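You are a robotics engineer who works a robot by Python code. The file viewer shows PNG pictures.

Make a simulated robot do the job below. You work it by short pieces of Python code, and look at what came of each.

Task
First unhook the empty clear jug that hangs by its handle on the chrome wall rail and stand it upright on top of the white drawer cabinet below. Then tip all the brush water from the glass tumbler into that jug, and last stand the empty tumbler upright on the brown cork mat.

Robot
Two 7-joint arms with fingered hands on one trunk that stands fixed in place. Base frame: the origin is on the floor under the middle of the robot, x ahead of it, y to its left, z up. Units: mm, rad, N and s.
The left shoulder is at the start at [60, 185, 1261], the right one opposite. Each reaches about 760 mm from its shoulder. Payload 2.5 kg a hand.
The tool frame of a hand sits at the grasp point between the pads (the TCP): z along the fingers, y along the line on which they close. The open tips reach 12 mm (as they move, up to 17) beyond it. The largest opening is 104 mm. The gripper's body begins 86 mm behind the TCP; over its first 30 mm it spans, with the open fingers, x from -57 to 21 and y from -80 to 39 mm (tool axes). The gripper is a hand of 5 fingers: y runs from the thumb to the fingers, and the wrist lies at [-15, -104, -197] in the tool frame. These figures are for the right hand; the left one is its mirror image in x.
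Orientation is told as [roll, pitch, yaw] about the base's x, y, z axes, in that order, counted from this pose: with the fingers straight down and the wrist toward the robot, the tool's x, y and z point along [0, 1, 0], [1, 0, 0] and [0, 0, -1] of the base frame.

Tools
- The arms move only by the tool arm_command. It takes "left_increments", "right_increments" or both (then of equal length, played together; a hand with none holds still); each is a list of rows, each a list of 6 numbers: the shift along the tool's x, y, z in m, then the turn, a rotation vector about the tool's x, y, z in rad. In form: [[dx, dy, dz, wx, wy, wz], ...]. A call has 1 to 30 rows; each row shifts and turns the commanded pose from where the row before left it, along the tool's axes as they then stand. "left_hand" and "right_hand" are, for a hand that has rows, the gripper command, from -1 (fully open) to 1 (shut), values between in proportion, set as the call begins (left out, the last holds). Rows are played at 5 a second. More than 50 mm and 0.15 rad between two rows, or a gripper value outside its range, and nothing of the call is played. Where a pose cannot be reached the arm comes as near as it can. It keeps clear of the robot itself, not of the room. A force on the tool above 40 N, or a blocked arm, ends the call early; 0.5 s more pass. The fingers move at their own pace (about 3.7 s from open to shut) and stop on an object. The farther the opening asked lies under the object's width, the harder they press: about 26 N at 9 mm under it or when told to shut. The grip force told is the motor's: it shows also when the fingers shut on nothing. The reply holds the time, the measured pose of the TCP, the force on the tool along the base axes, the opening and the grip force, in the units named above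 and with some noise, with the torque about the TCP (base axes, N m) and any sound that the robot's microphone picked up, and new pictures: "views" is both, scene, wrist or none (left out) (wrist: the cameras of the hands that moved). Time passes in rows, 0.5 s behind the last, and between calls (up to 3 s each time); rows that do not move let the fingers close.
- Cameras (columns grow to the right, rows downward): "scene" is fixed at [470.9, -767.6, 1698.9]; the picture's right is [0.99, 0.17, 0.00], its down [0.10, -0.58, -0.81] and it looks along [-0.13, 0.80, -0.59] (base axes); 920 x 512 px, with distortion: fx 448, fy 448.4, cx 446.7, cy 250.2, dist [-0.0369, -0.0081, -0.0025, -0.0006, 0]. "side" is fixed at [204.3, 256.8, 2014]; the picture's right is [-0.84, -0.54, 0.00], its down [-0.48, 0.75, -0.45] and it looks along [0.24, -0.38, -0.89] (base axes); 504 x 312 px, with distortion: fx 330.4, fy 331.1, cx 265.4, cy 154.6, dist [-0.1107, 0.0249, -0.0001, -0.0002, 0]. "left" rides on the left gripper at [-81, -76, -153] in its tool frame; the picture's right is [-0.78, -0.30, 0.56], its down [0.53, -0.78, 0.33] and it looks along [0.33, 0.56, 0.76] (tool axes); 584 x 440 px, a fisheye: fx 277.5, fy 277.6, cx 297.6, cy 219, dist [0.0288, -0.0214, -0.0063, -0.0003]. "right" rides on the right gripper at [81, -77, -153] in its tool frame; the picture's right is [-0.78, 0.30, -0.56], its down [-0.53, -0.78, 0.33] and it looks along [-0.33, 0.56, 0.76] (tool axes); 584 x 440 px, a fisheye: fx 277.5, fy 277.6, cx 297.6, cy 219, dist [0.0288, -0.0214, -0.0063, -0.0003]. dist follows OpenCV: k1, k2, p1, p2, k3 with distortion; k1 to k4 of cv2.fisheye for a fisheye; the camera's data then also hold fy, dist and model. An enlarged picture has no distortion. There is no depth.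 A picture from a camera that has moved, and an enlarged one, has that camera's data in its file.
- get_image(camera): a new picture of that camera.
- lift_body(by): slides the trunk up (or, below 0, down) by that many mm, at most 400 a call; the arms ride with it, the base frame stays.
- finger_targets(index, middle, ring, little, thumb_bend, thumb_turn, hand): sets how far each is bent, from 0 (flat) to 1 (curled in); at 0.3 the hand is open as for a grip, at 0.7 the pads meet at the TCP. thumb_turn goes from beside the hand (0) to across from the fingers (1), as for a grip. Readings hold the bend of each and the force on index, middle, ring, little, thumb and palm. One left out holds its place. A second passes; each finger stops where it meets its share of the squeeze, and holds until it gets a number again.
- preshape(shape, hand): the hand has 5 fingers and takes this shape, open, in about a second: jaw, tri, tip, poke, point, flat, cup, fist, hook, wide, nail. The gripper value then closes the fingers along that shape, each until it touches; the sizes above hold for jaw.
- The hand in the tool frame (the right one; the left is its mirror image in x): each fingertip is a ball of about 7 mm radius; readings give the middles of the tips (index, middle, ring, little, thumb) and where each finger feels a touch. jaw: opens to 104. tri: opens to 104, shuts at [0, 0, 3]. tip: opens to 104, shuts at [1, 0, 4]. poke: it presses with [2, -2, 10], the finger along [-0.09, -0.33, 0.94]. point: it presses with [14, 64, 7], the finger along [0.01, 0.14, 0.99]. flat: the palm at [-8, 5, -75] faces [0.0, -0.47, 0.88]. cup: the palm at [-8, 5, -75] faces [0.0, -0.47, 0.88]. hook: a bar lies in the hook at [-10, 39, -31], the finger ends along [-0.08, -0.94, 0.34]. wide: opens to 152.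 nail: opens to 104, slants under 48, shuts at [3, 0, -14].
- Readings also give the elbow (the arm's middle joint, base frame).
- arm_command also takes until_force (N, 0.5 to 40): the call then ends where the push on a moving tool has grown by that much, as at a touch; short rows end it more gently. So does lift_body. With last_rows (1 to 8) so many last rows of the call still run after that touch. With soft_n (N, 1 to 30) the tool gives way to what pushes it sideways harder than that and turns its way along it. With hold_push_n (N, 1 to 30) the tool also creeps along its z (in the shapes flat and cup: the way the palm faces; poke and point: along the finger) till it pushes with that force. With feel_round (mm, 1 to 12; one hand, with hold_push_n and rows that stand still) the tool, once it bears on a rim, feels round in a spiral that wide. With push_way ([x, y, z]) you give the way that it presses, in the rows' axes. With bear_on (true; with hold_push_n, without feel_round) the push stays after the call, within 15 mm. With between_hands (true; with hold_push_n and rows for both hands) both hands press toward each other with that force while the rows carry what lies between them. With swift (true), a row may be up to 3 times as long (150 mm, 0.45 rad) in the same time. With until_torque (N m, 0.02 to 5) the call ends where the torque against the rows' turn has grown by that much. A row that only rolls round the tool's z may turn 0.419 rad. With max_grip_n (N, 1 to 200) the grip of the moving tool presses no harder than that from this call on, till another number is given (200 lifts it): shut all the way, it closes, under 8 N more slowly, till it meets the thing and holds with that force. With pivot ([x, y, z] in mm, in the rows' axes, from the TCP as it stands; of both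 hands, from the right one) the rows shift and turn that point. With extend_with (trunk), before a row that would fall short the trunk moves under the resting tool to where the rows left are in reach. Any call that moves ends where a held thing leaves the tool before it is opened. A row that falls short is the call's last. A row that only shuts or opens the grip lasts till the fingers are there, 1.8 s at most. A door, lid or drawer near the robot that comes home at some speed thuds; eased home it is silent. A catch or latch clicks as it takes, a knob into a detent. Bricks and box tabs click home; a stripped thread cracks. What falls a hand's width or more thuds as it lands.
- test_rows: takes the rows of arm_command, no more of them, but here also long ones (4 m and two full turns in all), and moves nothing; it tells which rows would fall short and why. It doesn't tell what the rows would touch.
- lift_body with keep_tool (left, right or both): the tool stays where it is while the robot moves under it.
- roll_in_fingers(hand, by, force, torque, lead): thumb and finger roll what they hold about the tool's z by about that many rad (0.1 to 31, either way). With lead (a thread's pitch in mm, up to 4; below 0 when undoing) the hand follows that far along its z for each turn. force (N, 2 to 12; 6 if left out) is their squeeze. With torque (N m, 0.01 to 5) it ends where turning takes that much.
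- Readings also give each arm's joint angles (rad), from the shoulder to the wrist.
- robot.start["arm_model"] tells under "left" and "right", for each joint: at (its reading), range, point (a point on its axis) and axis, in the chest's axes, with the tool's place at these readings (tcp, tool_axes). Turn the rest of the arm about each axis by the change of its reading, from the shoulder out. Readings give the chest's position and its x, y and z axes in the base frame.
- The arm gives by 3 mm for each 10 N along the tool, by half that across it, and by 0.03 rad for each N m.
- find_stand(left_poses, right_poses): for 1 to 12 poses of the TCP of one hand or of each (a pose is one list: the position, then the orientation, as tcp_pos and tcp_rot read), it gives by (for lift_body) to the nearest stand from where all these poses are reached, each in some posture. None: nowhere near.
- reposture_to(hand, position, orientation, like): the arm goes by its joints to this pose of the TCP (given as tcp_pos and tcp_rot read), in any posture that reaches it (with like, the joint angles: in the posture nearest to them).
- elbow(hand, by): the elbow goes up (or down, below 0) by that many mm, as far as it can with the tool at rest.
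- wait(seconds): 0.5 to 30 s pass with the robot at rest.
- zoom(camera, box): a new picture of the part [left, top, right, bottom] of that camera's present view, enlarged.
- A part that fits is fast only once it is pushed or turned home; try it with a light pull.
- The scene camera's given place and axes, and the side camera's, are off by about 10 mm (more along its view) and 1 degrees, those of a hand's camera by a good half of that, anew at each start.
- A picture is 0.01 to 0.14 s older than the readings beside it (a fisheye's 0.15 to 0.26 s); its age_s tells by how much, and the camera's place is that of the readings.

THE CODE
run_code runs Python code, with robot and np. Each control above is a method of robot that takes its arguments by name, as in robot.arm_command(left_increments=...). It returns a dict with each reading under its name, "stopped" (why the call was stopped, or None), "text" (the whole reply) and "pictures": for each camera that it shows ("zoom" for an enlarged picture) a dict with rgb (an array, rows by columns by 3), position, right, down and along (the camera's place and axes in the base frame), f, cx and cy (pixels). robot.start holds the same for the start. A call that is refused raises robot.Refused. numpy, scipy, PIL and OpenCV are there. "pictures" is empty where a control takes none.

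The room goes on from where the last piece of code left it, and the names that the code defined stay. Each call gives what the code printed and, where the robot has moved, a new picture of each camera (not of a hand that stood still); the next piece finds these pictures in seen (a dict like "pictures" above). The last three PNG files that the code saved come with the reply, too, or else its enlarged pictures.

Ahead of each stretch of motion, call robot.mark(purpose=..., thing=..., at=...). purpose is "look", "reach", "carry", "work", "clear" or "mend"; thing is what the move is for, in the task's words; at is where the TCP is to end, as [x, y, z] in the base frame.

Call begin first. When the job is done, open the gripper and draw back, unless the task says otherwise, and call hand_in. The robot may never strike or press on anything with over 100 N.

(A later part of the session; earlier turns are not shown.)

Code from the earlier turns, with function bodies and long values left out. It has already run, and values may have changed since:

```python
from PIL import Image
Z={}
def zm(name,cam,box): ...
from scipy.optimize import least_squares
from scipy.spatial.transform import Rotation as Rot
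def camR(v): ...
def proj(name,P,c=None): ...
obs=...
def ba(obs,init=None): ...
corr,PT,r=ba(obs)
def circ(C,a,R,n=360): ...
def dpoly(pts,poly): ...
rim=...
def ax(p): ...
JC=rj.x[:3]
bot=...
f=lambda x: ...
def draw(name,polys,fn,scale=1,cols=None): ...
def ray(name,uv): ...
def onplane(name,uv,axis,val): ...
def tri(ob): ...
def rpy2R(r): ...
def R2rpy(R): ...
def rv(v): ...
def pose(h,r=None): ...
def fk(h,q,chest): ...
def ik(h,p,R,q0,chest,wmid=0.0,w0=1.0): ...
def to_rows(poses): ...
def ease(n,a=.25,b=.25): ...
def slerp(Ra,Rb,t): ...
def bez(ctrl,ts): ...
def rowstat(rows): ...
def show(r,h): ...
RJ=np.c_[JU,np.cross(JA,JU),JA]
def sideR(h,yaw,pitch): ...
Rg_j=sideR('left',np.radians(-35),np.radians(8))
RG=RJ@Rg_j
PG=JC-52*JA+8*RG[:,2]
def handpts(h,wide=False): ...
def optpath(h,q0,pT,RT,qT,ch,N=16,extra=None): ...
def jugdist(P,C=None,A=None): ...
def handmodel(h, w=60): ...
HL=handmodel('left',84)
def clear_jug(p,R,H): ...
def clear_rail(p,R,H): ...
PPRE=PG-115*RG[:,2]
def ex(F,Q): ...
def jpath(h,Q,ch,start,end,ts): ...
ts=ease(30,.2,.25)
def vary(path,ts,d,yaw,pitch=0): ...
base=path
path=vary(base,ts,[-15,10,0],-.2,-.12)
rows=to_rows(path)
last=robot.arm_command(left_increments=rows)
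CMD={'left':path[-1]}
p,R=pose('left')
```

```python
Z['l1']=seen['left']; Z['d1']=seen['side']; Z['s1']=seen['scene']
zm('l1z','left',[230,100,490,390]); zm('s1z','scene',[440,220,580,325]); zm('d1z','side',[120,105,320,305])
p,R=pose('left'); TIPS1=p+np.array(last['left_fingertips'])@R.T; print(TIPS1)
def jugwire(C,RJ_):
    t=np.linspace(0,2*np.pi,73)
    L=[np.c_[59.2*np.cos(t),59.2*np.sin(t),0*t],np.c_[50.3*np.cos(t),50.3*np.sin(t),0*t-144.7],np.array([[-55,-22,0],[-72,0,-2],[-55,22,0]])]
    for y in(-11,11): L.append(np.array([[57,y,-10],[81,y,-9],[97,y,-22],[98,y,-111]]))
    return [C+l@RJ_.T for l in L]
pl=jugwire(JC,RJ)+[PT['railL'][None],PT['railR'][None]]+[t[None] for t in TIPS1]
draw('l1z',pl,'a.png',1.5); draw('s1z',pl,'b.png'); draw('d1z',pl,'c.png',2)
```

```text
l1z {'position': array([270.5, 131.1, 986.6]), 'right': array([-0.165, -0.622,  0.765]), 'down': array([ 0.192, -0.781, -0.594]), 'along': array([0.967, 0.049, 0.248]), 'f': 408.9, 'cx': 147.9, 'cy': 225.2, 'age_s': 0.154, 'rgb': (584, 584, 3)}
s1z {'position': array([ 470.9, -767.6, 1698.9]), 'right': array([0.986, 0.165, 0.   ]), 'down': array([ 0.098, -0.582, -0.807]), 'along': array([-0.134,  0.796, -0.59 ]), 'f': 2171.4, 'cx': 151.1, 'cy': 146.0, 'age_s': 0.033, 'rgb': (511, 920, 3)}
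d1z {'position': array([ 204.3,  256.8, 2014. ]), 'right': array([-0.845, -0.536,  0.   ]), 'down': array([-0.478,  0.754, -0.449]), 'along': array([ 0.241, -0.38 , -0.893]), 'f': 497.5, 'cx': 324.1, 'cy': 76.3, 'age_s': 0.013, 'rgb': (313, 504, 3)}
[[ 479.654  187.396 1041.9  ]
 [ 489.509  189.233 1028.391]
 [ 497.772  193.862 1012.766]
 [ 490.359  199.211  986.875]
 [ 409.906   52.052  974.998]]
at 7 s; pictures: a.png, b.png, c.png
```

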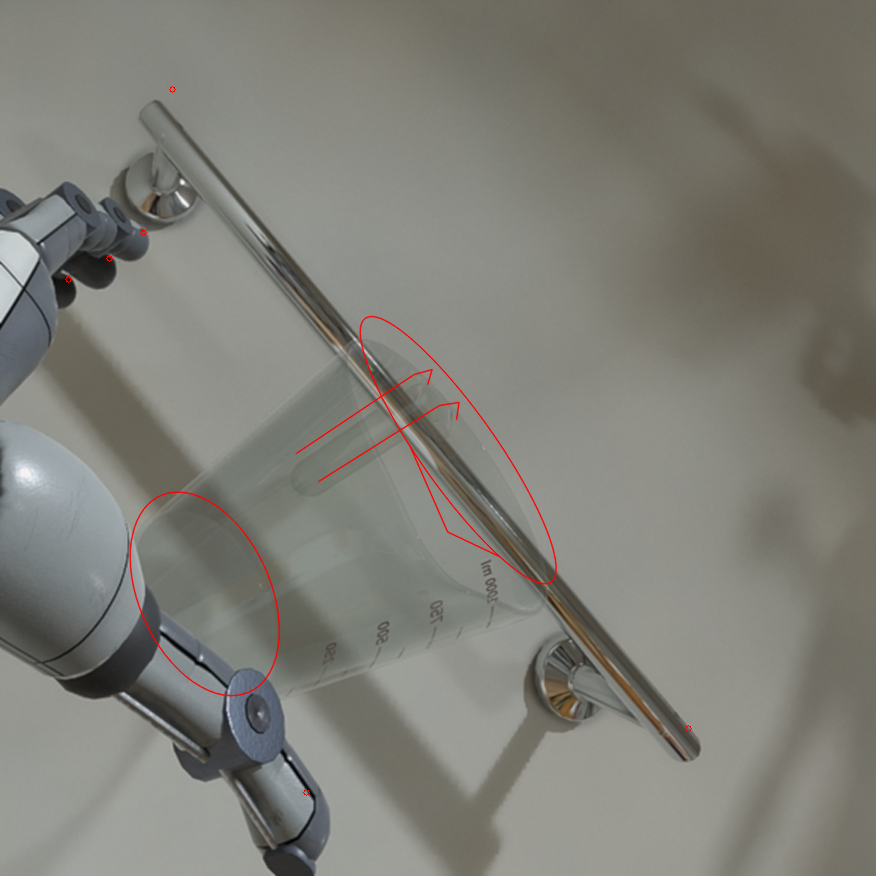

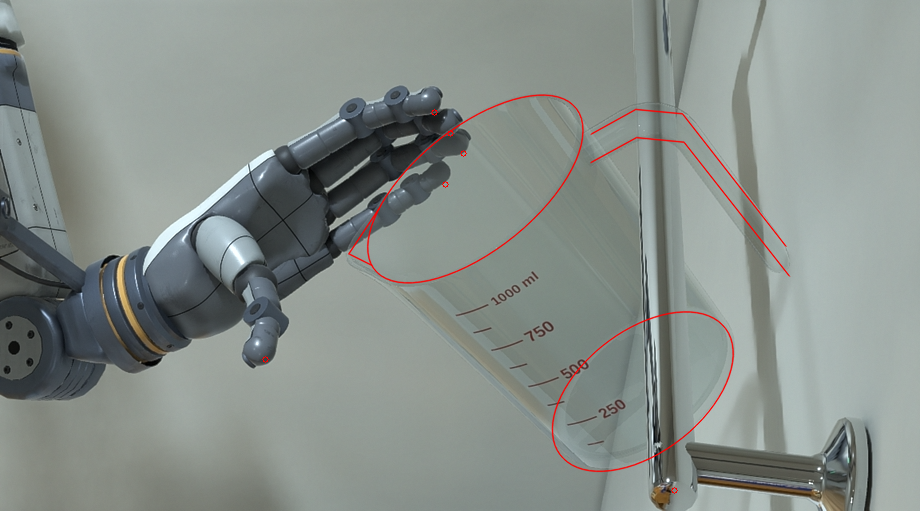

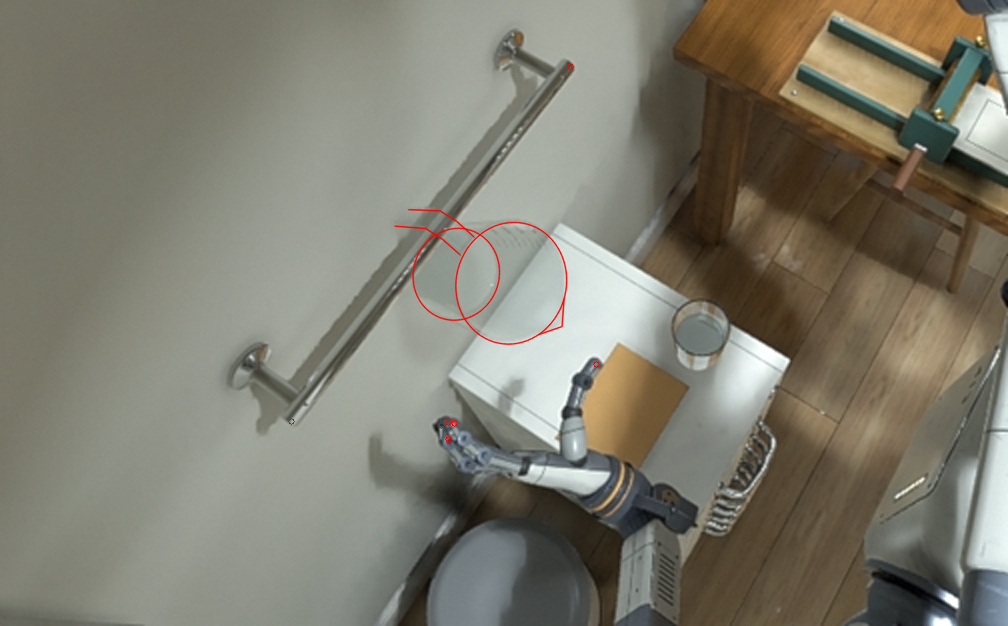

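```python
A=np.array
obs['railL'].update({'l1z':A([150,109])/1.5,'d1z':A([293,420])/2})
obs['railR'].update({'l1z':A([688,752])/1.5,'d1z':A([568,66])/2,'s1z':(669,492)})
obs['cBL']['d1z']=A([448,377])/2; obs['cBR']['d1z']=A([559,223])/2; obs['cFR']['d1z']=A([790,361])/2
obs['mBR']['d1z']=A([618,343])/2; obs['mFR']['d1z']=A([688,386])/2
pr,Rr=pose('right',robot.start); TR=pr+A(robot.start['right_fingertips'])@Rr.T
ctrl=[('s1z',TIPS1[0],(430,99),3),('s1z',TIPS1[1],(449,121),3),('s1z',TIPS1[2],(458,142),3),('s1z',TIPS1[3],(438,173),3),('s1z',TIPS1[4],(259,351),3),
('d1z',TIPS1[4],A([594,366])/2,1.2),('l1z',TIPS1[0],A([133,245])/1.5,3),('l1z',TIPS1[1],A([100,271])/1.5,3),('l1z',TIPS1[4],A([300,830])/1.5,8),
('s_hand',TR[4],(297,417),3),('s_hand',TR[2],(583,458),4),('s_hand',TR[3],(590,427),4)]
def ba2():
    keys=list(obs)
    def res(x):
        cs={k:x[i*6:i*6+6] for i,k in enumerate('srld')}; out=[]; PP={k:x[24+3*j:27+3*j] for j,k in enumerate(keys)}
        for k,P in PP.items():
            for n,uv in obs[k].items(): out+=list((proj(n,P,cs[n[0]])[0]-uv)/(3 if k in('spout','railL','railR','tumb') else 1.3))
        for n,P,uv,s in ctrl: out+=list((proj(n,P,cs[n[0]])[0]-uv)/s)
        for k in 'srld':
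            s=1 if k in 'sd' else .6
            out+=list(cs[k][:3]/(A([7,7,12])*s))+list(cs[k][3:]/(0.014*s))
        zc=np.mean([PP[k][2] for k in('cFL','cFR','cBL','cBR')])
        out+=[(PP[k][2]-zc)/.5 for k in('cFL','cFR','cBL','cBR')]+[(PP[k][2]-PP['mBL'][2])/.5 for k in('mFL','mFR','mBR')]+[(PP['railL'][2]-PP['railR'][2])/1]
        return A(out)
    r=least_squares(res,np.r_[np.concatenate([corr[k] for k in 'srld']),np.concatenate([PT.get(k,[450,0,800]) for k in keys])],x_scale='jac')
    return {k:r.x[i*6:i*6+6] for i,k in enumerate('srld')},{k:r.x[24+3*j:27+3*j] for j,k in enumerate(keys)},r
corr,PT,r=ba2(); print(corr,r.cost)
sd=np.sqrt(np.diag(np.linalg.inv(r.jac.T@r.jac)))
for j,k in enumerate(PT): print(k,PT[k],sd[24+3*j:27+3*j],{n:np.round(proj(n,PT[k])[0]-uv,1).tolist() for n,uv in obs[k].items()})
print([np.round(proj(n,P)[0]-uv,1).tolist() for n,P,uv,s in ctrl])
rim['l1z']=(A([(370,340),(410,356),(485,448),(520,515),(541,595),(530,612)])/1.5).tolist()
f=lambda x: np.concatenate([dpoly(p,proj(n,circ(x[:3],ax(x[3:5]),x[5]))) for n,p in rim.items()]+[dpoly(p,proj(n,circ(x[:3]-ax(x[3:5])*x[6],ax(x[3:5]),x[7]))) for n,p in bot.items()])
rj=least_squares(f,[500,52,1090,-0.7,0,58,145,50],x_scale='jac'); print(rj.x,np.degrees(rj.x[3:5]),rj.fun)
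JC=rj.x[:3]; JA=ax(rj.x[3:5]); JU=np.cross([0,1,0],JA); JU/=np.linalg.norm(JU); RJ=np.c_[JU,np.cross(JA,JU),JA]
pl=jugwire(JC,RJ)+[PT['railL'][None],PT['railR'][None]]+[t[None] for t in TIPS1]
draw('l1z',pl,'a.png',1.5); draw('s1z',pl,'b.png'); draw('l_jug2',pl,'c.png')
```

```text
{'s': array([ 6.919,  0.186,  7.083,  0.001, -0.012,  0.011]), 'r': array([ 2.092,  1.846,  7.723,  0.007,  0.004, -0.001]), 'l': array([ 1.958, -2.728,  5.229, -0.003, -0.007, -0.012]), 'd': array([-0.586, -1.733, -3.579, -0.01 ,  0.006, -0.001])} 16.553591581378882
cFL [249.134 104.006 620.93 ] [1.738 2.757 3.748] {'s_cab': [-0.7, 0.8], 'r_cab': [-0.5, -0.4], 'l_cab': [-0.6, -0.5]}
cFR [ 249.217 -172.378  620.863] [2.065 2.195 3.748] {'s_cab': [-0.0, -0.1], 'r_cab': [0.7, 0.0], 'l_cab': [-0.2, 0.7], 'd_cab': [-0.1, 0.3], 'd1z': [-0.3, -0.3]}
cBL [646.212 107.038 620.845] [1.792 2.714 3.734] {'s_cab': [0.9, -0.2], 'l_cab': [-0.2, 0.4], 'l_jug': [0.7, 0.7], 'd1z': [0.0, -0.3]}
cBR [ 647.067 -171.102  620.772] [2.056 2.175 3.744] {'s_cab': [0.0, -0.5], 'r_cab': [0.4, 0.6], 'l_cab': [1.6, 0.2], 'd_cab': [-0.4, -0.1], 'l_jug': [-0.7, -0.6], 'd1z': [0.4, 0.2]}
mFL [349.319  94.687 625.97 ] [1.54  2.571 3.628] {'s_cab': [1.1, -0.2], 'r_cab': [0.2, -0.1], 'l_cab': [0.8, 0.5], 'd_cab': [0.3, 0.5], 'r_jug': [-0.1, 0.4]}
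mBL [467.968  95.192 625.994] [1.483 2.502 3.611] {'s_cab': [0.2, 1.1], 'r_cab': [-0.2, 0.3], 'l_cab': [-0.5, -0.0], 'd_cab': [-0.4, 0.1], 'l_jug': [0.1, -0.2], 'r_jug': [-0.7, -0.1]}
mBR [468.118 -62.388 625.958] [1.666 2.17  3.617] {'s_cab': [-1.0, -0.4], 'r_cab': [0.1, 0.2], 'l_cab': [-0.9, -0.3], 'd_cab': [-0.6, 0.2], 'l_jug': [0.1, -0.5], 'r_jug': [0.4, -0.0], 'd1z': [0.3, -0.2]}
mFR [351.642 -62.416 625.966] [1.888 2.355 3.643] {'r_cab': [-0.6, -0.7], 'l_cab': [0.4, -0.1], 'd_cab': [0.5, -0.8], 'd1z': [-0.0, 0.0]}
railR [ 581.753 -169.342 1125.413] [1.133 1.692 1.421] {'s_jug': [-1.6, 1.7], 'l_rail': [0.8, 1.2], 'r_rail': [0.8, 0.6], 'r_cab': [-1.6, 0.3], 'd_cab': [0.4, 0.6], 'l1z': [-0.5, -1.3], 'd1z': [0.5, 0.3], 's1z': [1.6, 0.2]}
railL [ 581.592  269.086 1125.118] [1.794 2.038 1.449] {'s_jug': [-0.6, 0.8], 'l_rail': [-1.3, 1.6], 'r_rail': [1.3, -1.1], 'l1z': [3.0, -0.6], 'd1z': [-2.1, 0.7]}
spout [ 449.288   48.751 1042.952] [1.328 1.772 2.917] {'s_jug': [0.1, -2.0], 'l_jug': [-0.7, 1.7], 'r_jug': [2.3, 0.9]}
tumb [ 368.105 -119.699  712.283] [2.206 2.724 5.173] {'s_cab': [-0.7, -0.2], 'r_cab': [0.8, -0.6], 'l_cab': [-0.3, -0.3], 'd_cab': [0.4, 0.8]}
[[-1.3, 1.1], [-3.7, 0.0], [0.4, -0.5], [2.5, -0.3], [0.9, -2.4], [0.3, -0.3], [-0.2, -1.2], [-0.8, -0.7], [0.2, -0.5], [1.1, -1.4], [0.6, 0.7], [-1.1, 2.2]]
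[ 503.373   49.567 1091.491   -0.706    0.001   59.279  144.731   49.484] [-40.438   0.054] [ 0.555 -1.777 -1.989 -0.875  0.149 -0.221 -0.815 -0.923  0.953 -0.071  0.308  0.852  1.919  1.236  4.343  2.819 -2.571 -4.186 -1.941  1.713  3.185
  0.12  -0.759  0.536 -1.352 -1.314 -2.743 -2.656  0.033 -1.359  0.954  3.904  3.358  0.334 -0.062  4.596  1.689 -1.484 -4.928 -0.985 -0.271  1.53
  0.887 -1.4   -1.298  0.913 -1.84   1.57   1.051]
at 7 s; pictures: a.png, b.png, c.png
```

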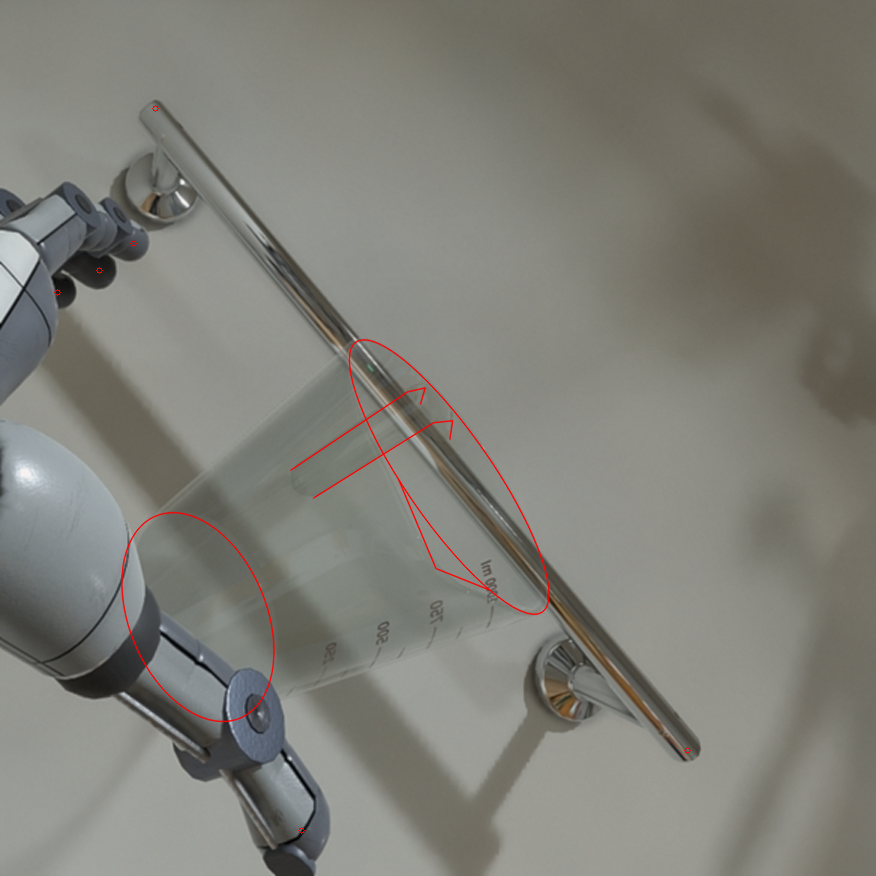

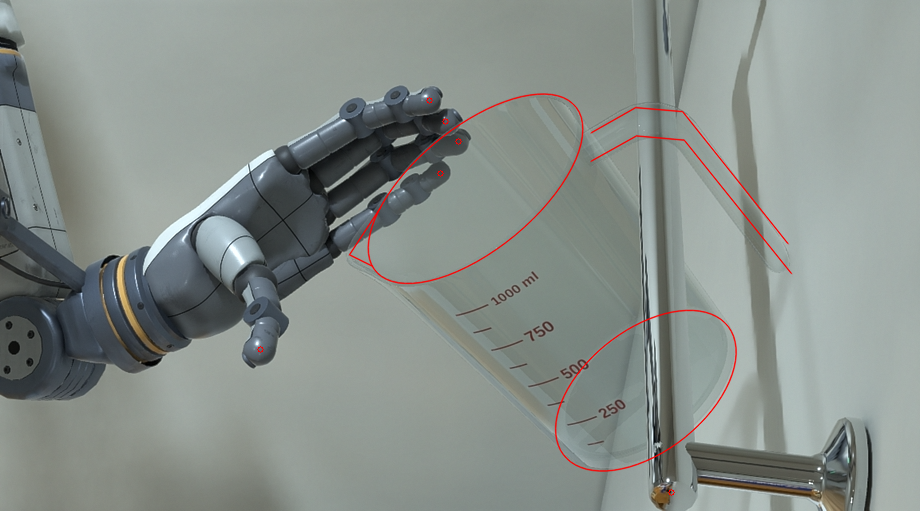

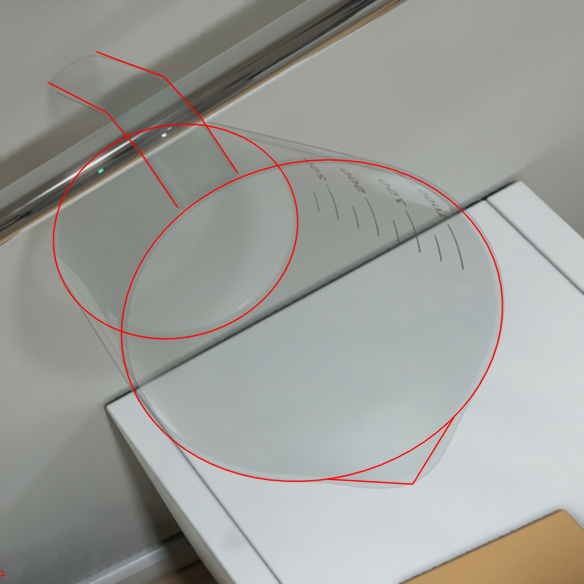

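```python
RAIL=A([581.7,0,1125.3])
def clear_rail(p,R,H):
    W=p+H[:,:3]@R.T; return np.hypot(W[:,0]-RAIL[0],W[:,2]-RAIL[2])-9-H[:,3]
RG=RJ@Rg_j; PG=JC-52*JA+10*RG[:,2]
c=CMD['left']
path=bez([c,(PG-65*RG[:,2],RG),(PG,RG)],ease(10,.3,.5)); rows=to_rows(path); print(rowstat(rows),PG)
print([round(clear_jug(p,R,HL).min()) for p,R in path],[round(clear_rail(p,R,HL).min()) for p,R in path])
P1=PG+120*JA+8*JU
t=robot.test_rows(left_increments=to_rows(path+[(P1,RG),(P1+[-45,0,0],rv([0,.2,0])@RG),(A([425,40,1060.]),rv([0,.45,0])@RG),(A([450,30,950.]),Rg_j)]))['text']; print(t)
if t.startswith('every'):
    robot.mark(purpose="reach",thing="the clear jug on the wall rail",at=PG.round().tolist())
    last=robot.arm_command(left_increments=rows); show(last,'left'); CMD['left']=path[-1]
    zm('s2z','scene',[440,220,580,325]); zm('d2z','side',[170,150,290,270])
    draw('s2z',jugwire(JC,RJ),'a.png'); draw('d2z',jugwire(JC,RJ),'b.png',2)
```

```text
(10, np.float64(16.939218715241935), np.float64(0.0013668149949772578)) [ 544.174   43.837 1056.119]
[68, 65, 58, 50, 42, 34, 24, 13, 4, -2, -3] [112, 109, 100, 88, 76, 63, 50, 38, 29, 23, 22]
every row is in reach
left fingertips at the last pose, as now bent (base frame): [[486.0, 105.0, 959.0], [485.0, 107.0, 942.0], [481.0, 111.0, 925.0], [459.0, 117.0, 910.0], [389.0, -30.0, 953.0]]
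stopped None t 9.8 chest [-1.6, -0.9, 1260.8]
  left_tcp_pos [542.5, 42.9, 1055.6]
  left_tcp_rot [-2.034, -0.381, 1.077]
  left_contact_force [-2.9, -0.4, -2.3]
  left_moment [0.01, -0.02, 0.04]
  left_width 151.8
  left_finger_force 0.1
  left_shape wide
  left_bend [0.14, 0.16, 0.13, 0.0, 0.0, 1.0]
  left_finger forces [0.1, 0.0, 0.1, 0.0, 3.0, 0.0]
  left_fingertips [[-6.3, 81.8, -14.0], [10.5, 82.6, -13.7], [28.4, 84.2, -17.0], [46.2, 75.7, -36.1], [-0.3, -84.4, -14.3]]
  left_touch [None, None, None, None, [-0.3, -40.1, -47.4]]
  left_joint angles [0.674, 0.304, -1.457, 1.124, 1.609, 1.438, 0.66]
  left_elbow [224.4, 243.3, 1055.4]
  left joints allow a turn about the tool's z of [0.698, -4.014]
s2z {'position': array([ 470.9, -767.6, 1698.9]), 'right': array([0.986, 0.165, 0.   ]), 'down': array([ 0.098, -0.582, -0.807]), 'along': array([-0.134,  0.796, -0.59 ]), 'f': 2171.4, 'cx': 151.1, 'cy': 146.0, 'age_s': 0.038, 'rgb': (511, 920, 3)}
d2z {'position': array([ 204.3,  256.8, 2014. ]), 'right': array([-0.845, -0.536,  0.   ]), 'down': array([-0.478,  0.754, -0.449]), 'along': array([ 0.241, -0.38 , -0.893]), 'f': 843.2, 'cx': 344.6, 'cy': 11.7, 'age_s': 0.025, 'rgb': (313, 504, 3)}
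at 10 s; pictures: scene, left, side, a.png, b.png
```

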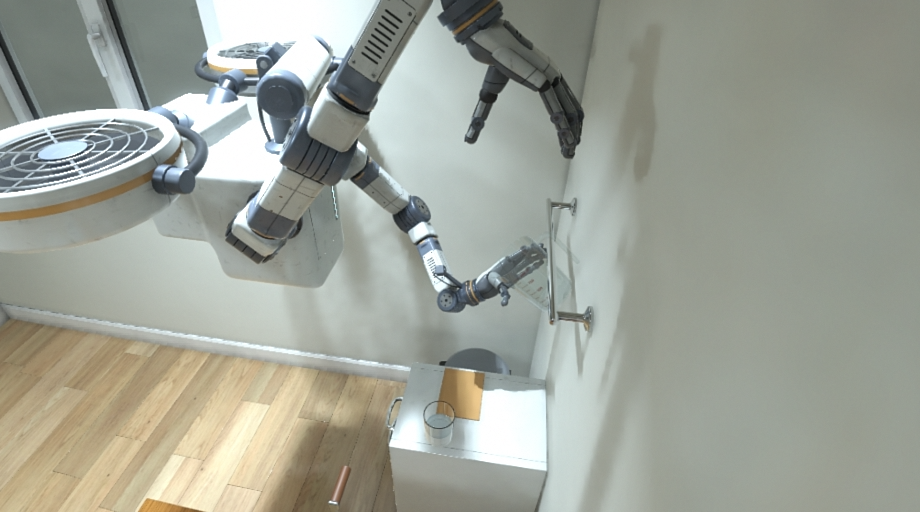

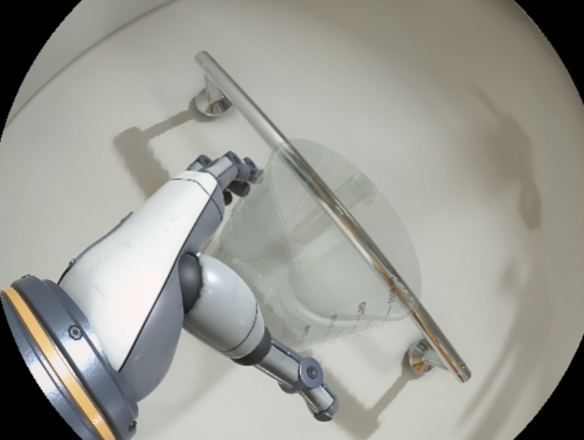

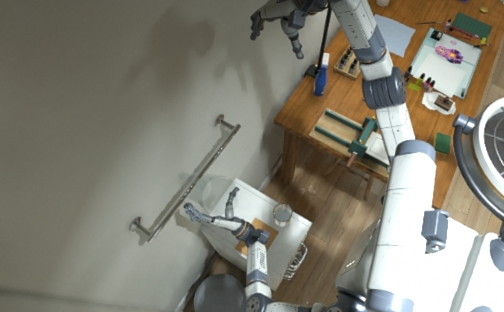

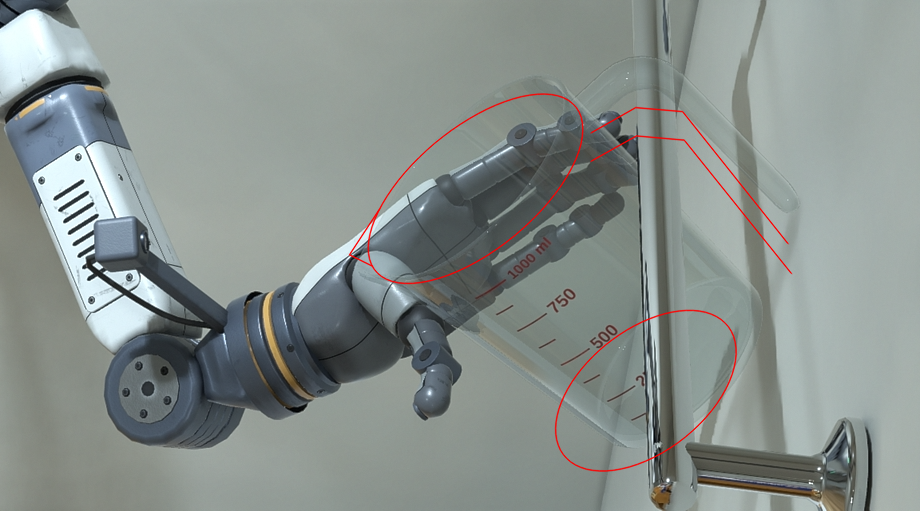

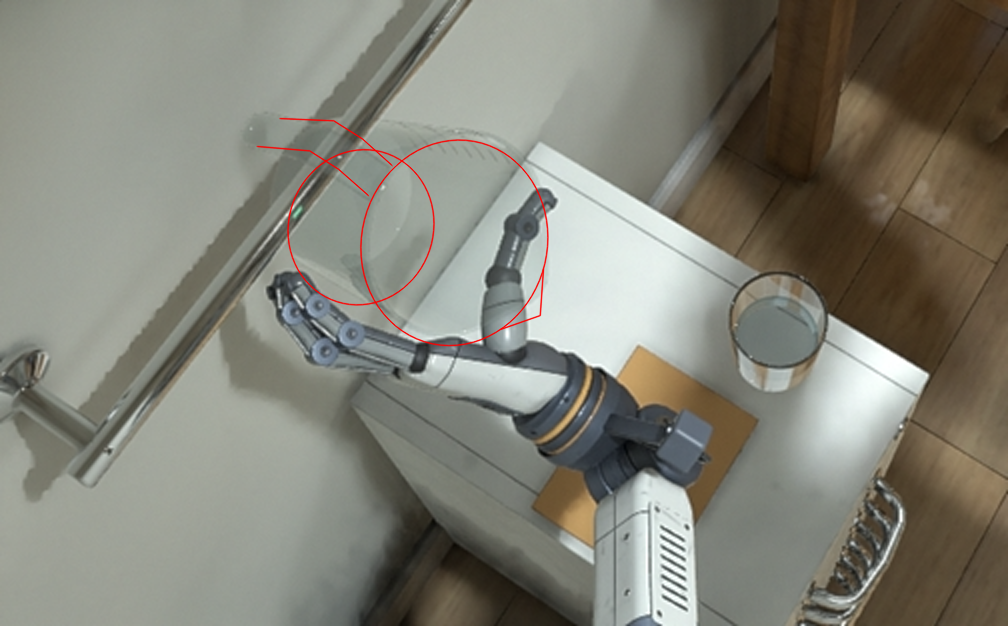

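```python
zm('s3z','scene',[480,228,580,318]); zm('l3z','left',[215,125,455,365]); zm('r3z','right',[25,160,135,270])
```

```text
s3z {'position': array([ 470.9, -767.6, 1698.9]), 'right': array([0.986, 0.165, 0.   ]), 'down': array([ 0.098, -0.582, -0.807]), 'along': array([-0.134,  0.796, -0.59 ]), 'f': 2533.7, 'cx': -13.3, 'cy': 125.2, 'age_s': 0.019, 'rgb': (511, 920, 3)}
l3z {'position': array([ 357.2,   61.4, 1031.1]), 'right': array([-0.164, -0.623,  0.765]), 'down': array([ 0.188, -0.781, -0.595]), 'along': array([0.968, 0.046, 0.245]), 'f': 556.3, 'cx': 188.9, 'cy': 219.1, 'age_s': 0.174, 'rgb': (584, 584, 3)}
r3z {'position': array([ 406.6, -140.3, 1630.7]), 'right': array([ 0.295, -0.776,  0.557]), 'down': array([-0.777, -0.534, -0.334]), 'along': array([ 0.557, -0.334, -0.76 ]), 'f': 664.0, 'cx': 1020.7, 'cy': 307.4, 'age_s': 0.168, 'rgb': (584, 584, 3)}
at 10 s; pictures: 057_zoom.png, 058_zoom.png, 059_zoom.png
```

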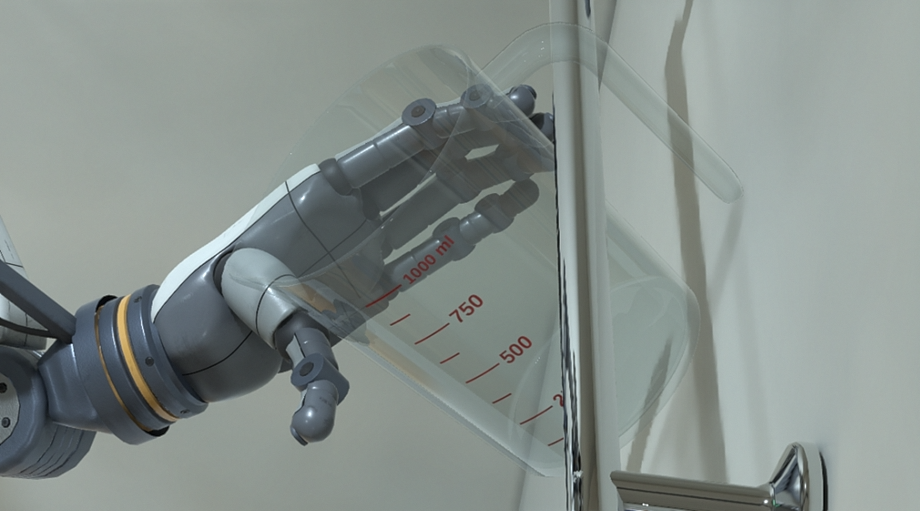

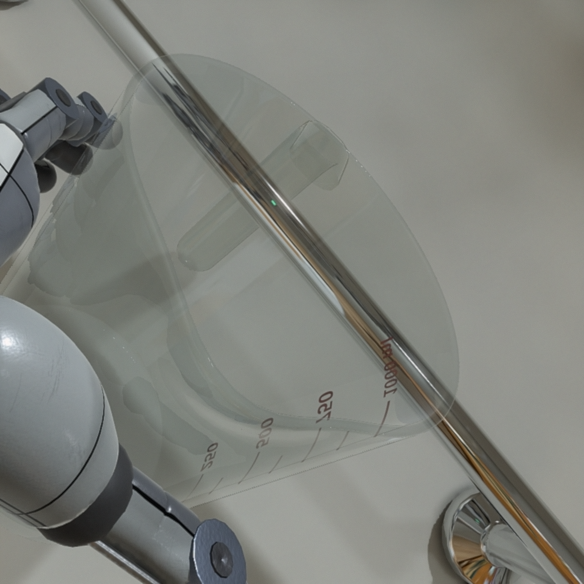

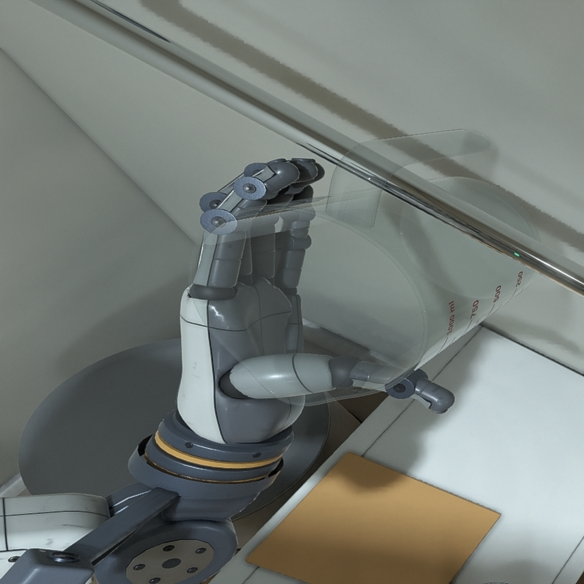

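```python
JC0,RJ0=JC.copy(),RJ.copy()
tt=np.linspace(0,2*np.pi,241)
RIM=np.c_[59.2*np.cos(tt),59.2*np.sin(tt),0*tt]; BOT=np.c_[49.5*np.cos(tt),49.5*np.sin(tt),0*tt-144.7]
tip0=(tri({'s_jug2':(724,243),'l_jug2':(68,68),'r_jug':(495,160),'l1z':A([300,487])/1.5})); print(tip0); HT=RJ0.T@(tip0[0]-JC0); print('handle tip',HT)
def fitjug(rim,bot,pts,C0,R0):
    def f(x):
        C=C0+x[:3]; R=rv(x[3:])@R0
        return np.concatenate([dpoly(p,proj(n,C+RIM@R.T)) for n,p in rim.items()]+[dpoly(p,proj(n,C+BOT@R.T)) for n,p in bot.items()]+[proj(n,C+R@P)[0]-uv for n,P,uv in pts])
    r=least_squares(f,np.zeros(6),x_scale='jac',loss='soft_l1',f_scale=3); print(r.x,r.fun.round(1))
    return C0+r.x[:3],rv(r.x[3:])@R0
C1,R1=fitjug({'s3z':[(440,44),(385,66),(330,107),(285,162),(468,62),(466,130),(432,185),(390,226)],
 'l3z':[(180,54),(250,74),(320,123),(390,202),(440,295),(459,375),(445,415),(135,85),(127,140)],
 'r3z':[(300,212),(350,226),(400,270),(426,320),(410,368)]},
 {'s3z':[(699,315),(688,372),(655,418),(622,447)],'r3z':[(538,235)]},
 [('s3z',HT,(738,195)),('l3z',HT,(187,263)),('r3z',HT,(488,139))],JC0,RJ0)
p,R=pose('left')
print('C',C1,'axis',R1[:,2],np.degrees(np.arctan2(R1[0,2],R1[2,2])))
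print('in tool: C',R.T@(C1-p),'R',R.T@R1)
a=R.T@R1[:,2]; c=R.T@(C1-p); s=-c[0]/a[0]; print('axis at x=0',c+s*a,s)
print('rail in jug',R1.T@(A([581.7,C1[1],1125.3])-C1),'before',RJ0.T@(A([581.7,JC0[1],1125.3])-JC0),'tip',C1+R1@HT)
tp=R1.T@(p+R@A([-0.3,-40.1,-47.4])-C1); print('touch in jug',tp,np.hypot(*tp[:2]))
draw('s3z',jugwire(C1,R1),'a.png'); draw('l3z',jugwire(C1,R1),'b.png'); draw('r3z',jugwire(C1,R1),'c.png')
```

```text
(array([ 650.021,   48.1  , 1067.643]), {'s_jug2': [6.1, -1.6], 'l_jug2': [7.7, -0.2], 'r_jug': [-3.7, -1.6], 'l1z': [-0.6, 1.0]})
handle tip [  96.148   -1.361 -113.271]
[-2.186 -1.838  6.414 -0.082 -0.152  0.073] [-0.8 -2.7 -0.3 -0.9 -1.4  8.3  8.1  4.1  1.4  1.1  3.   3.9  2.7  2.6 -5.4 -0.5  0.8 -2.2  0.8 -3.3 -0.9 -2.2 -0.7  1.2 -0.2 -1.3  2.6  3.4 -0.9
  4.5  1.6 -4.1 -1.8]
C [ 501.186   47.729 1097.905] axis [-0.756  0.007  0.654] -49.15339350512576
in tool: C [-57.51    1.5   -14.498] R [[-0.256  0.117 -0.959]
 [ 0.655  0.751 -0.084]
 [ 0.711 -0.65  -0.269]]
axis at x=0 [0.    6.508 1.644] -59.94157035037463
rail in jug [ 72.976  -7.723 -42.987] before [ 81.545   0.023 -25.072] tip [ 649.524   56.067 1096.185]
touch in jug [-65.31   -3.142 -42.553] 65.38574725217515
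at 10 s; pictures: a.png, b.png, c.png
```

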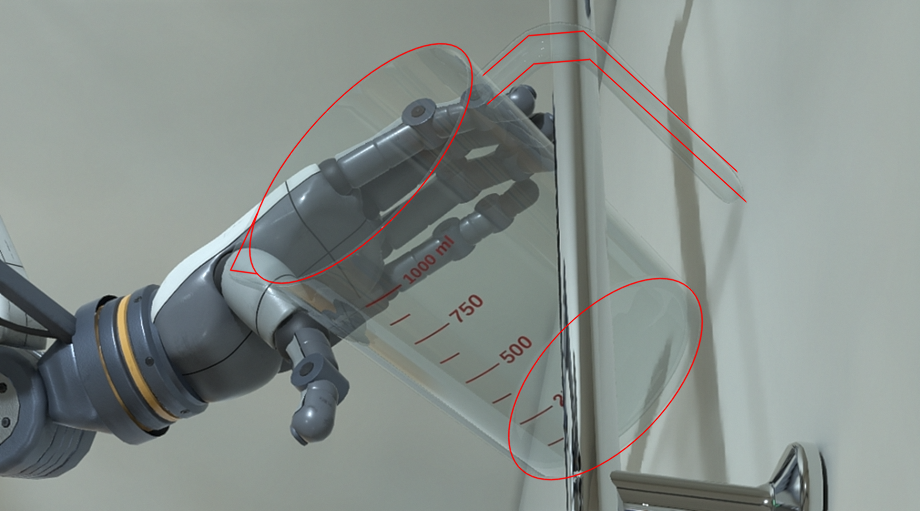

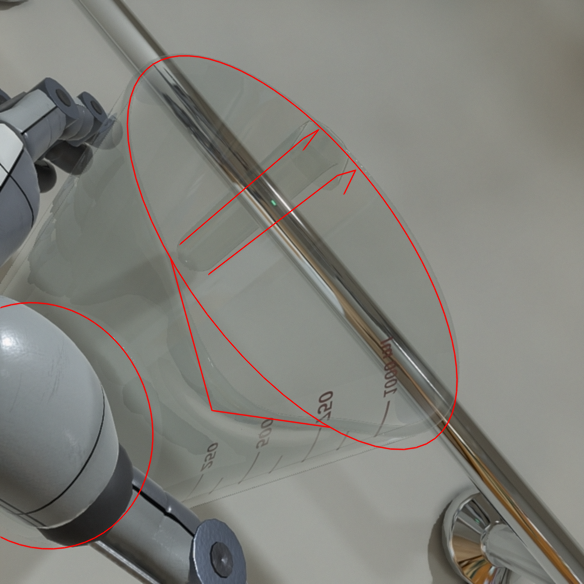

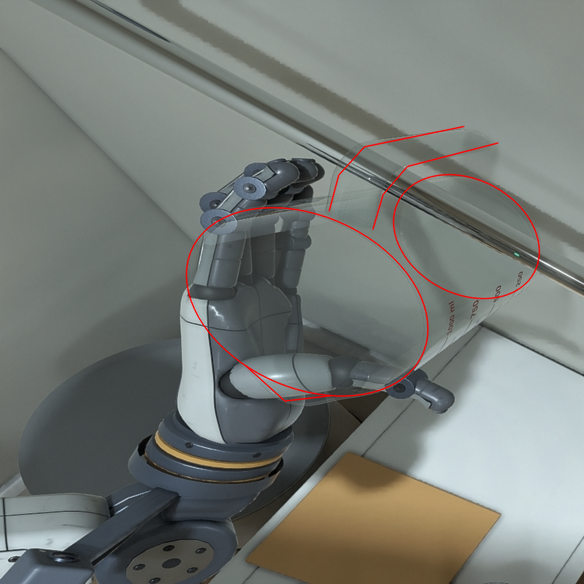

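```python
PG2=PG+RG@A([0,-12,-7.])
path=bez([CMD['left'],(PG2,RG)],ease(4,.4,.4))
robot.mark(purpose="reach",thing="the clear jug on the wall rail",at=PG2.round().tolist())
last=robot.arm_command(left_increments=to_rows(path),max_grip_n=16); CMD['left']=path[-1]; show(last,'left')
last=robot.finger_targets(thumb_bend=0.27,hand="left"); show(last,'left')
zm('s4z','scene',[480,228,580,318]); zm('l4z','left',[215,125,455,365]); zm('r4z','right',[25,160,135,270])
draw('s4z',jugwire(JC0,RJ0),'a.png'); draw('l4z',jugwire(JC0,RJ0),'b.png'); draw('r4z',jugwire(JC0,RJ0),'c.png')
```

```text
stopped None t 11.7 chest [-1.2, -0.8, 1260.8]
  left_tcp_pos [533.1, 37.7, 1050.0]
  left_tcp_rot [-2.037, -0.381, 1.081]
  left_contact_force [0.0, 0.4, -0.3]
  left_moment [0.05, 0.03, 0.01]
  left_width 151.5
  left_finger_force 0.0
  left_shape wide
  left_bend [0.14, 0.16, 0.13, 0.0, 0.0, 1.0]
  left_finger forces [0.0, 0.0, 0.0, 0.1, 0.1, 0.1]
  left_fingertips [[-6.3, 81.8, -14.0], [10.5, 82.6, -13.7], [28.4, 84.2, -17.0], [45.7, 77.6, -37.0], [0.1, -83.5, -13.7]]
  left_joint angles [0.651, 0.291, -1.461, 1.124, 1.595, 1.461, 0.649]
  left_elbow [224.0, 245.6, 1052.1]
  left joints allow a turn about the tool's z of [0.698, -4.189]
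stopped None t 13.1 chest [-1.1, -0.7, 1260.8]
  left_tcp_pos [532.9, 37.9, 1049.7]
  left_tcp_rot [-2.034, -0.38, 1.084]
  left_contact_force [0.1, 0.8, 0.2]
  left_mean force [-1.23, -0.21, -0.08]
  left_moment [-0.01, -0.03, 0.01]
  left_width 127.3
  left_finger_force 0.3
  left_shape fingers
  left_bend [0.14, 0.16, 0.13, 0.0, 0.35, 1.0]
  left_finger forces [0.0, 0.0, 0.0, 0.2, 0.0, 0.0]
  left_fingertips [[-6.3, 81.8, -14.0], [10.5, 82.6, -13.7], [28.4, 84.2, -17.0], [45.7, 77.6, -37.0], [23.7, -55.7, -2.2]]
  left_joint angles [0.651, 0.291, -1.461, 1.126, 1.595, 1.461, 0.648]
  left_elbow [222.2, 244.3, 1048.5]
s4z {'position': array([ 470.9, -767.6, 1698.9]), 'right': array([0.986, 0.165, 0.   ]), 'down': array([ 0.098, -0.582, -0.807]), 'along': array([-0.134,  0.796, -0.59 ]), 'f': 2533.7, 'cx': -13.3, 'cy': 125.2, 'age_s': 0.023, 'rgb': (511, 920, 3)}
l4z {'position': array([ 346.9,   55.5, 1026.1]), 'right': array([-0.162, -0.622,  0.766]), 'down': array([ 0.193, -0.781, -0.594]), 'along': array([0.968, 0.052, 0.246]), 'f': 556.3, 'cx': 188.9, 'cy': 219.1, 'age_s': 0.178, 'rgb': (584, 584, 3)}
r4z {'position': array([ 406.9, -140.1, 1630.6]), 'right': array([ 0.295, -0.776,  0.557]), 'down': array([-0.777, -0.534, -0.334]), 'along': array([ 0.557, -0.334, -0.76 ]), 'f': 664.0, 'cx': 1020.7, 'cy': 307.4, 'age_s': 0.172, 'rgb': (584, 584, 3)}
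at 13 s; pictures: scene, left, side, a.png, b.png, c.png
```

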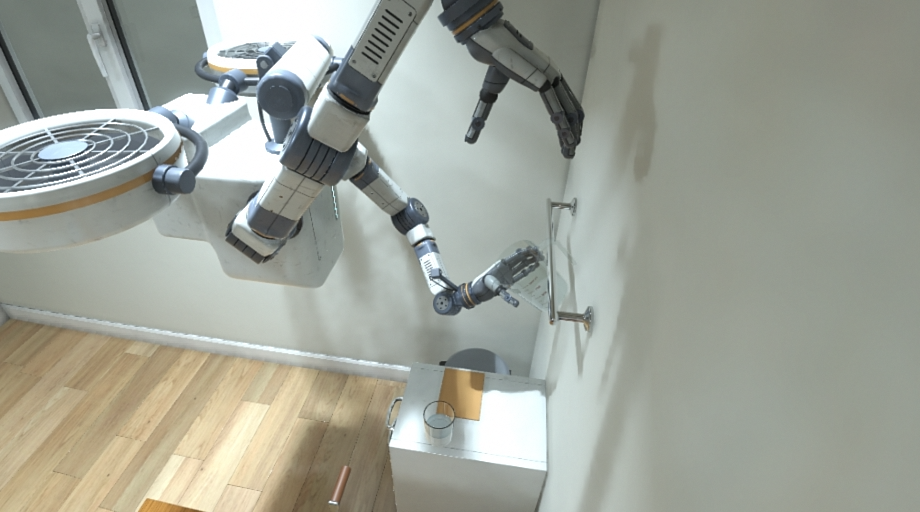

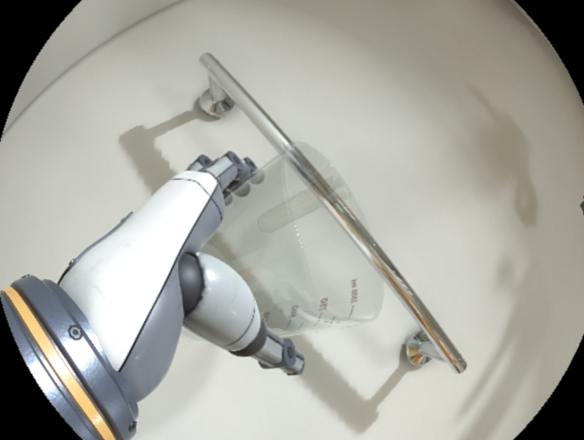

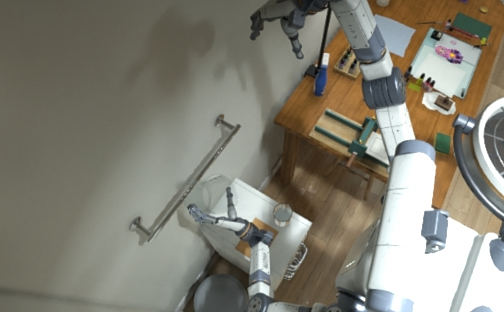

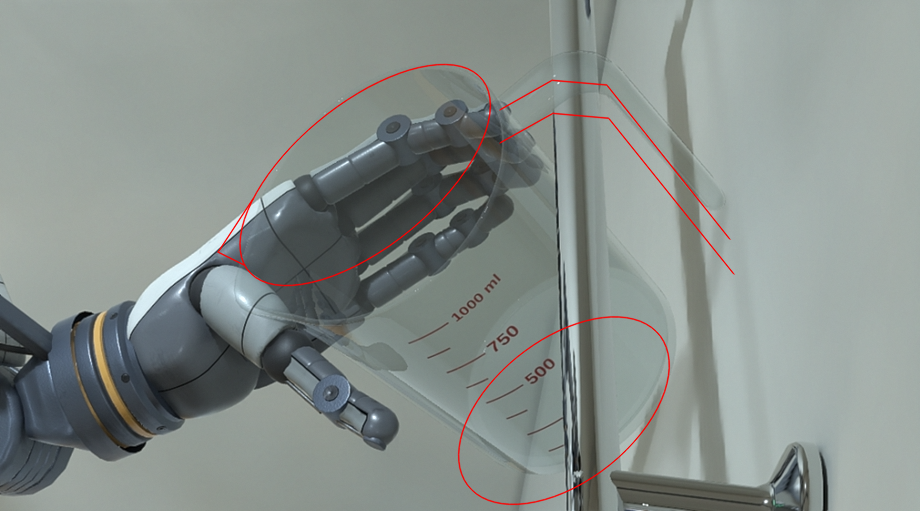

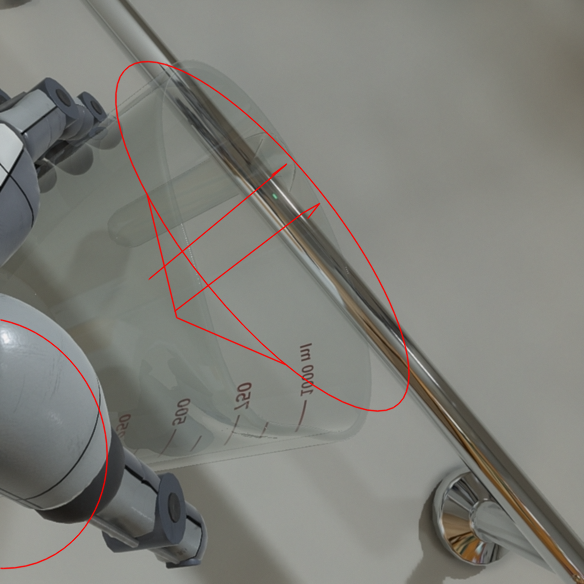

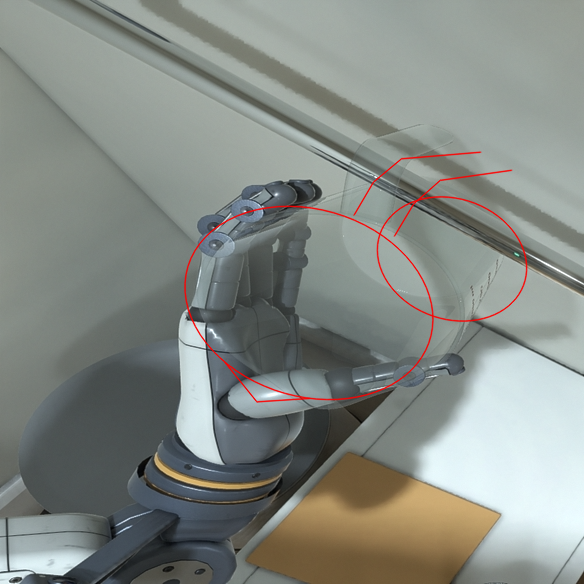

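```python
for n,fn in zip(['s4z','l4z','r4z'],'abc'): Image.fromarray(Z[n]['rgb']).save(fn+'.png')
```

```text
at 13 s; pictures: a.png, b.png, c.png
```

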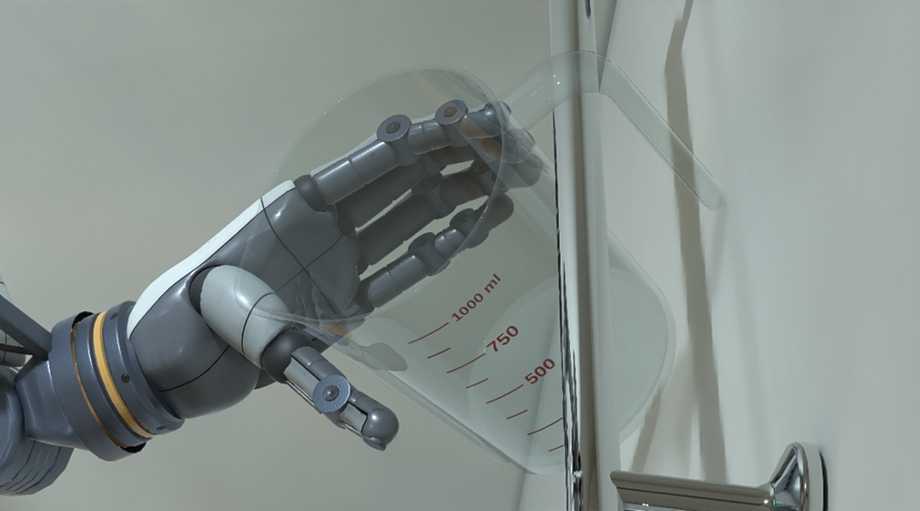

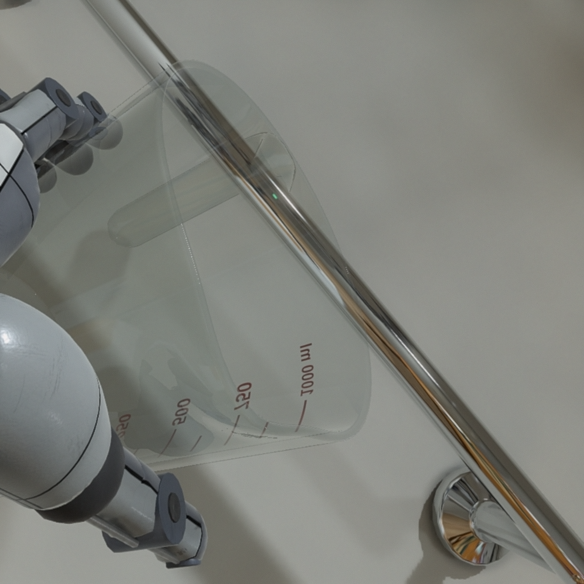

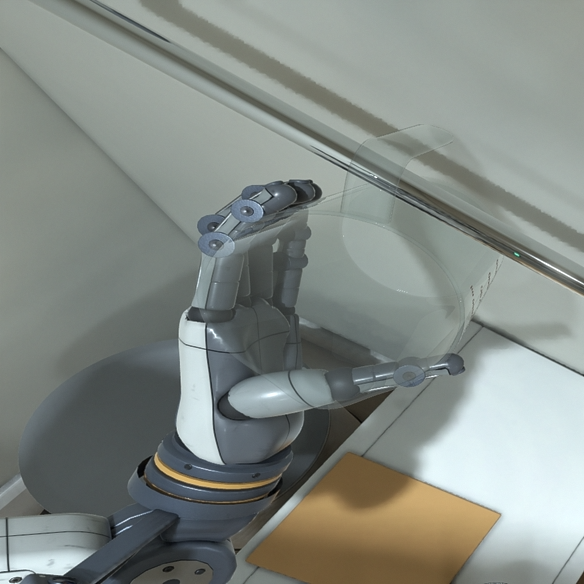

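```python
def report(C1,R1):
    p,R=pose('left')
    print('C',C1,'axis',R1[:,2],'U',R1[:,0])
    print('in tool: C',R.T@(C1-p),'R',R.T@R1)
    a=R.T@R1[:,2]; c=R.T@(C1-p)
    for x in(0,24): s=(x-c[0])/a[0]; print('axis at x',c+s*a,s)
    print('rail in jug',R1.T@(A([581.7,C1[1],1125.3])-C1),R1.T@A([0,1,0]),'tip',C1+R1@HT)
    T=(p+A(last['left_fingertips'])@R.T); print('tip gaps',jugdist(T,C1,R1[:,2])-7); Tj=(T-C1)@R1; print(Tj,np.degrees(np.arctan2(Tj[:,1],Tj[:,0])))
C2,R2=fitjug({'s4z':[(435,65),(385,74),(338,101),(295,143),(265,195),(480,83),(503,135),(495,195),(465,246),(420,290)],
 'l4z':[(190,60),(235,82),(290,152),(335,245),(370,350),(365,412),(163,100),(168,165)],
 'r4z':[(330,213),(400,232),(445,268),(463,315),(450,352),(225,262)]},
 {'s4z':[(676,335),(667,390),(640,430),(545,476),(660,290)]},
 [('s4z',HT,(718,203)),('l4z',HT,(113,236)),('r4z',HT,(443,131))],JC0,RJ0)
report(C2,R2)
zm('s5z','scene',[480,228,580,318])
draw('s5z',jugwire(C2,R2),'a.png'); draw('l4z',jugwire(C2,R2),'b.png'); draw('r4z',jugwire(C2,R2),'c.png')
```

```text
[ 5.868 -9.135 -2.09   0.015 -0.033  0.332] [  0.3   0.1  -0.8  -1.   -1.4  -1.3  -2.4   0.5   0.2   0.4   9.6   6.1   2.8  -0.5   1.9  -7.7   1.3  -3.2  -0.1   0.6  -0.3  -1.1  -1.8 -17.
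   0.1   2.5   2.4   1.2   1.6   4.2  -5.7   4.7   3.6  -2.8  -1.2]
C [ 509.241   40.432 1089.401] axis [-0.636 -0.226  0.738] U [0.7   0.234 0.675]
in tool: C [-45.787   6.526  -1.83 ] R [[-0.156 -0.106 -0.982]
 [ 0.747  0.638 -0.188]
 [ 0.647 -0.763 -0.02 ]]
axis at x [ 0.    15.292 -0.887] -46.628026692879416
axis at x [24.    19.887 -0.393] -71.06892424428628
rail in jug [ 74.923 -23.248 -19.625] [ 0.234  0.946 -0.226] tip [ 649.019   87.232 1070.737]
tip gaps [ 5.717  4.317  4.406  5.111 12.317]
[[  42.162   53.11   -52.68 ]
 [  40.328   51.603  -69.333]
 [  36.592   53.234  -87.145]
 [  16.028   62.432 -102.487]
 [ -57.557  -46.824  -56.527]] [  51.555   51.992   55.497   75.602 -140.871]
s5z {'position': array([ 470.9, -767.6, 1698.9]), 'right': array([0.986, 0.165, 0.   ]), 'down': array([ 0.098, -0.582, -0.807]), 'along': array([-0.134,  0.796, -0.59 ]), 'f': 2533.7, 'cx': -13.3, 'cy': 125.2, 'age_s': 0.023, 'rgb': (511, 920, 3)}
at 13 s; pictures: a.png, b.png, c.png
```

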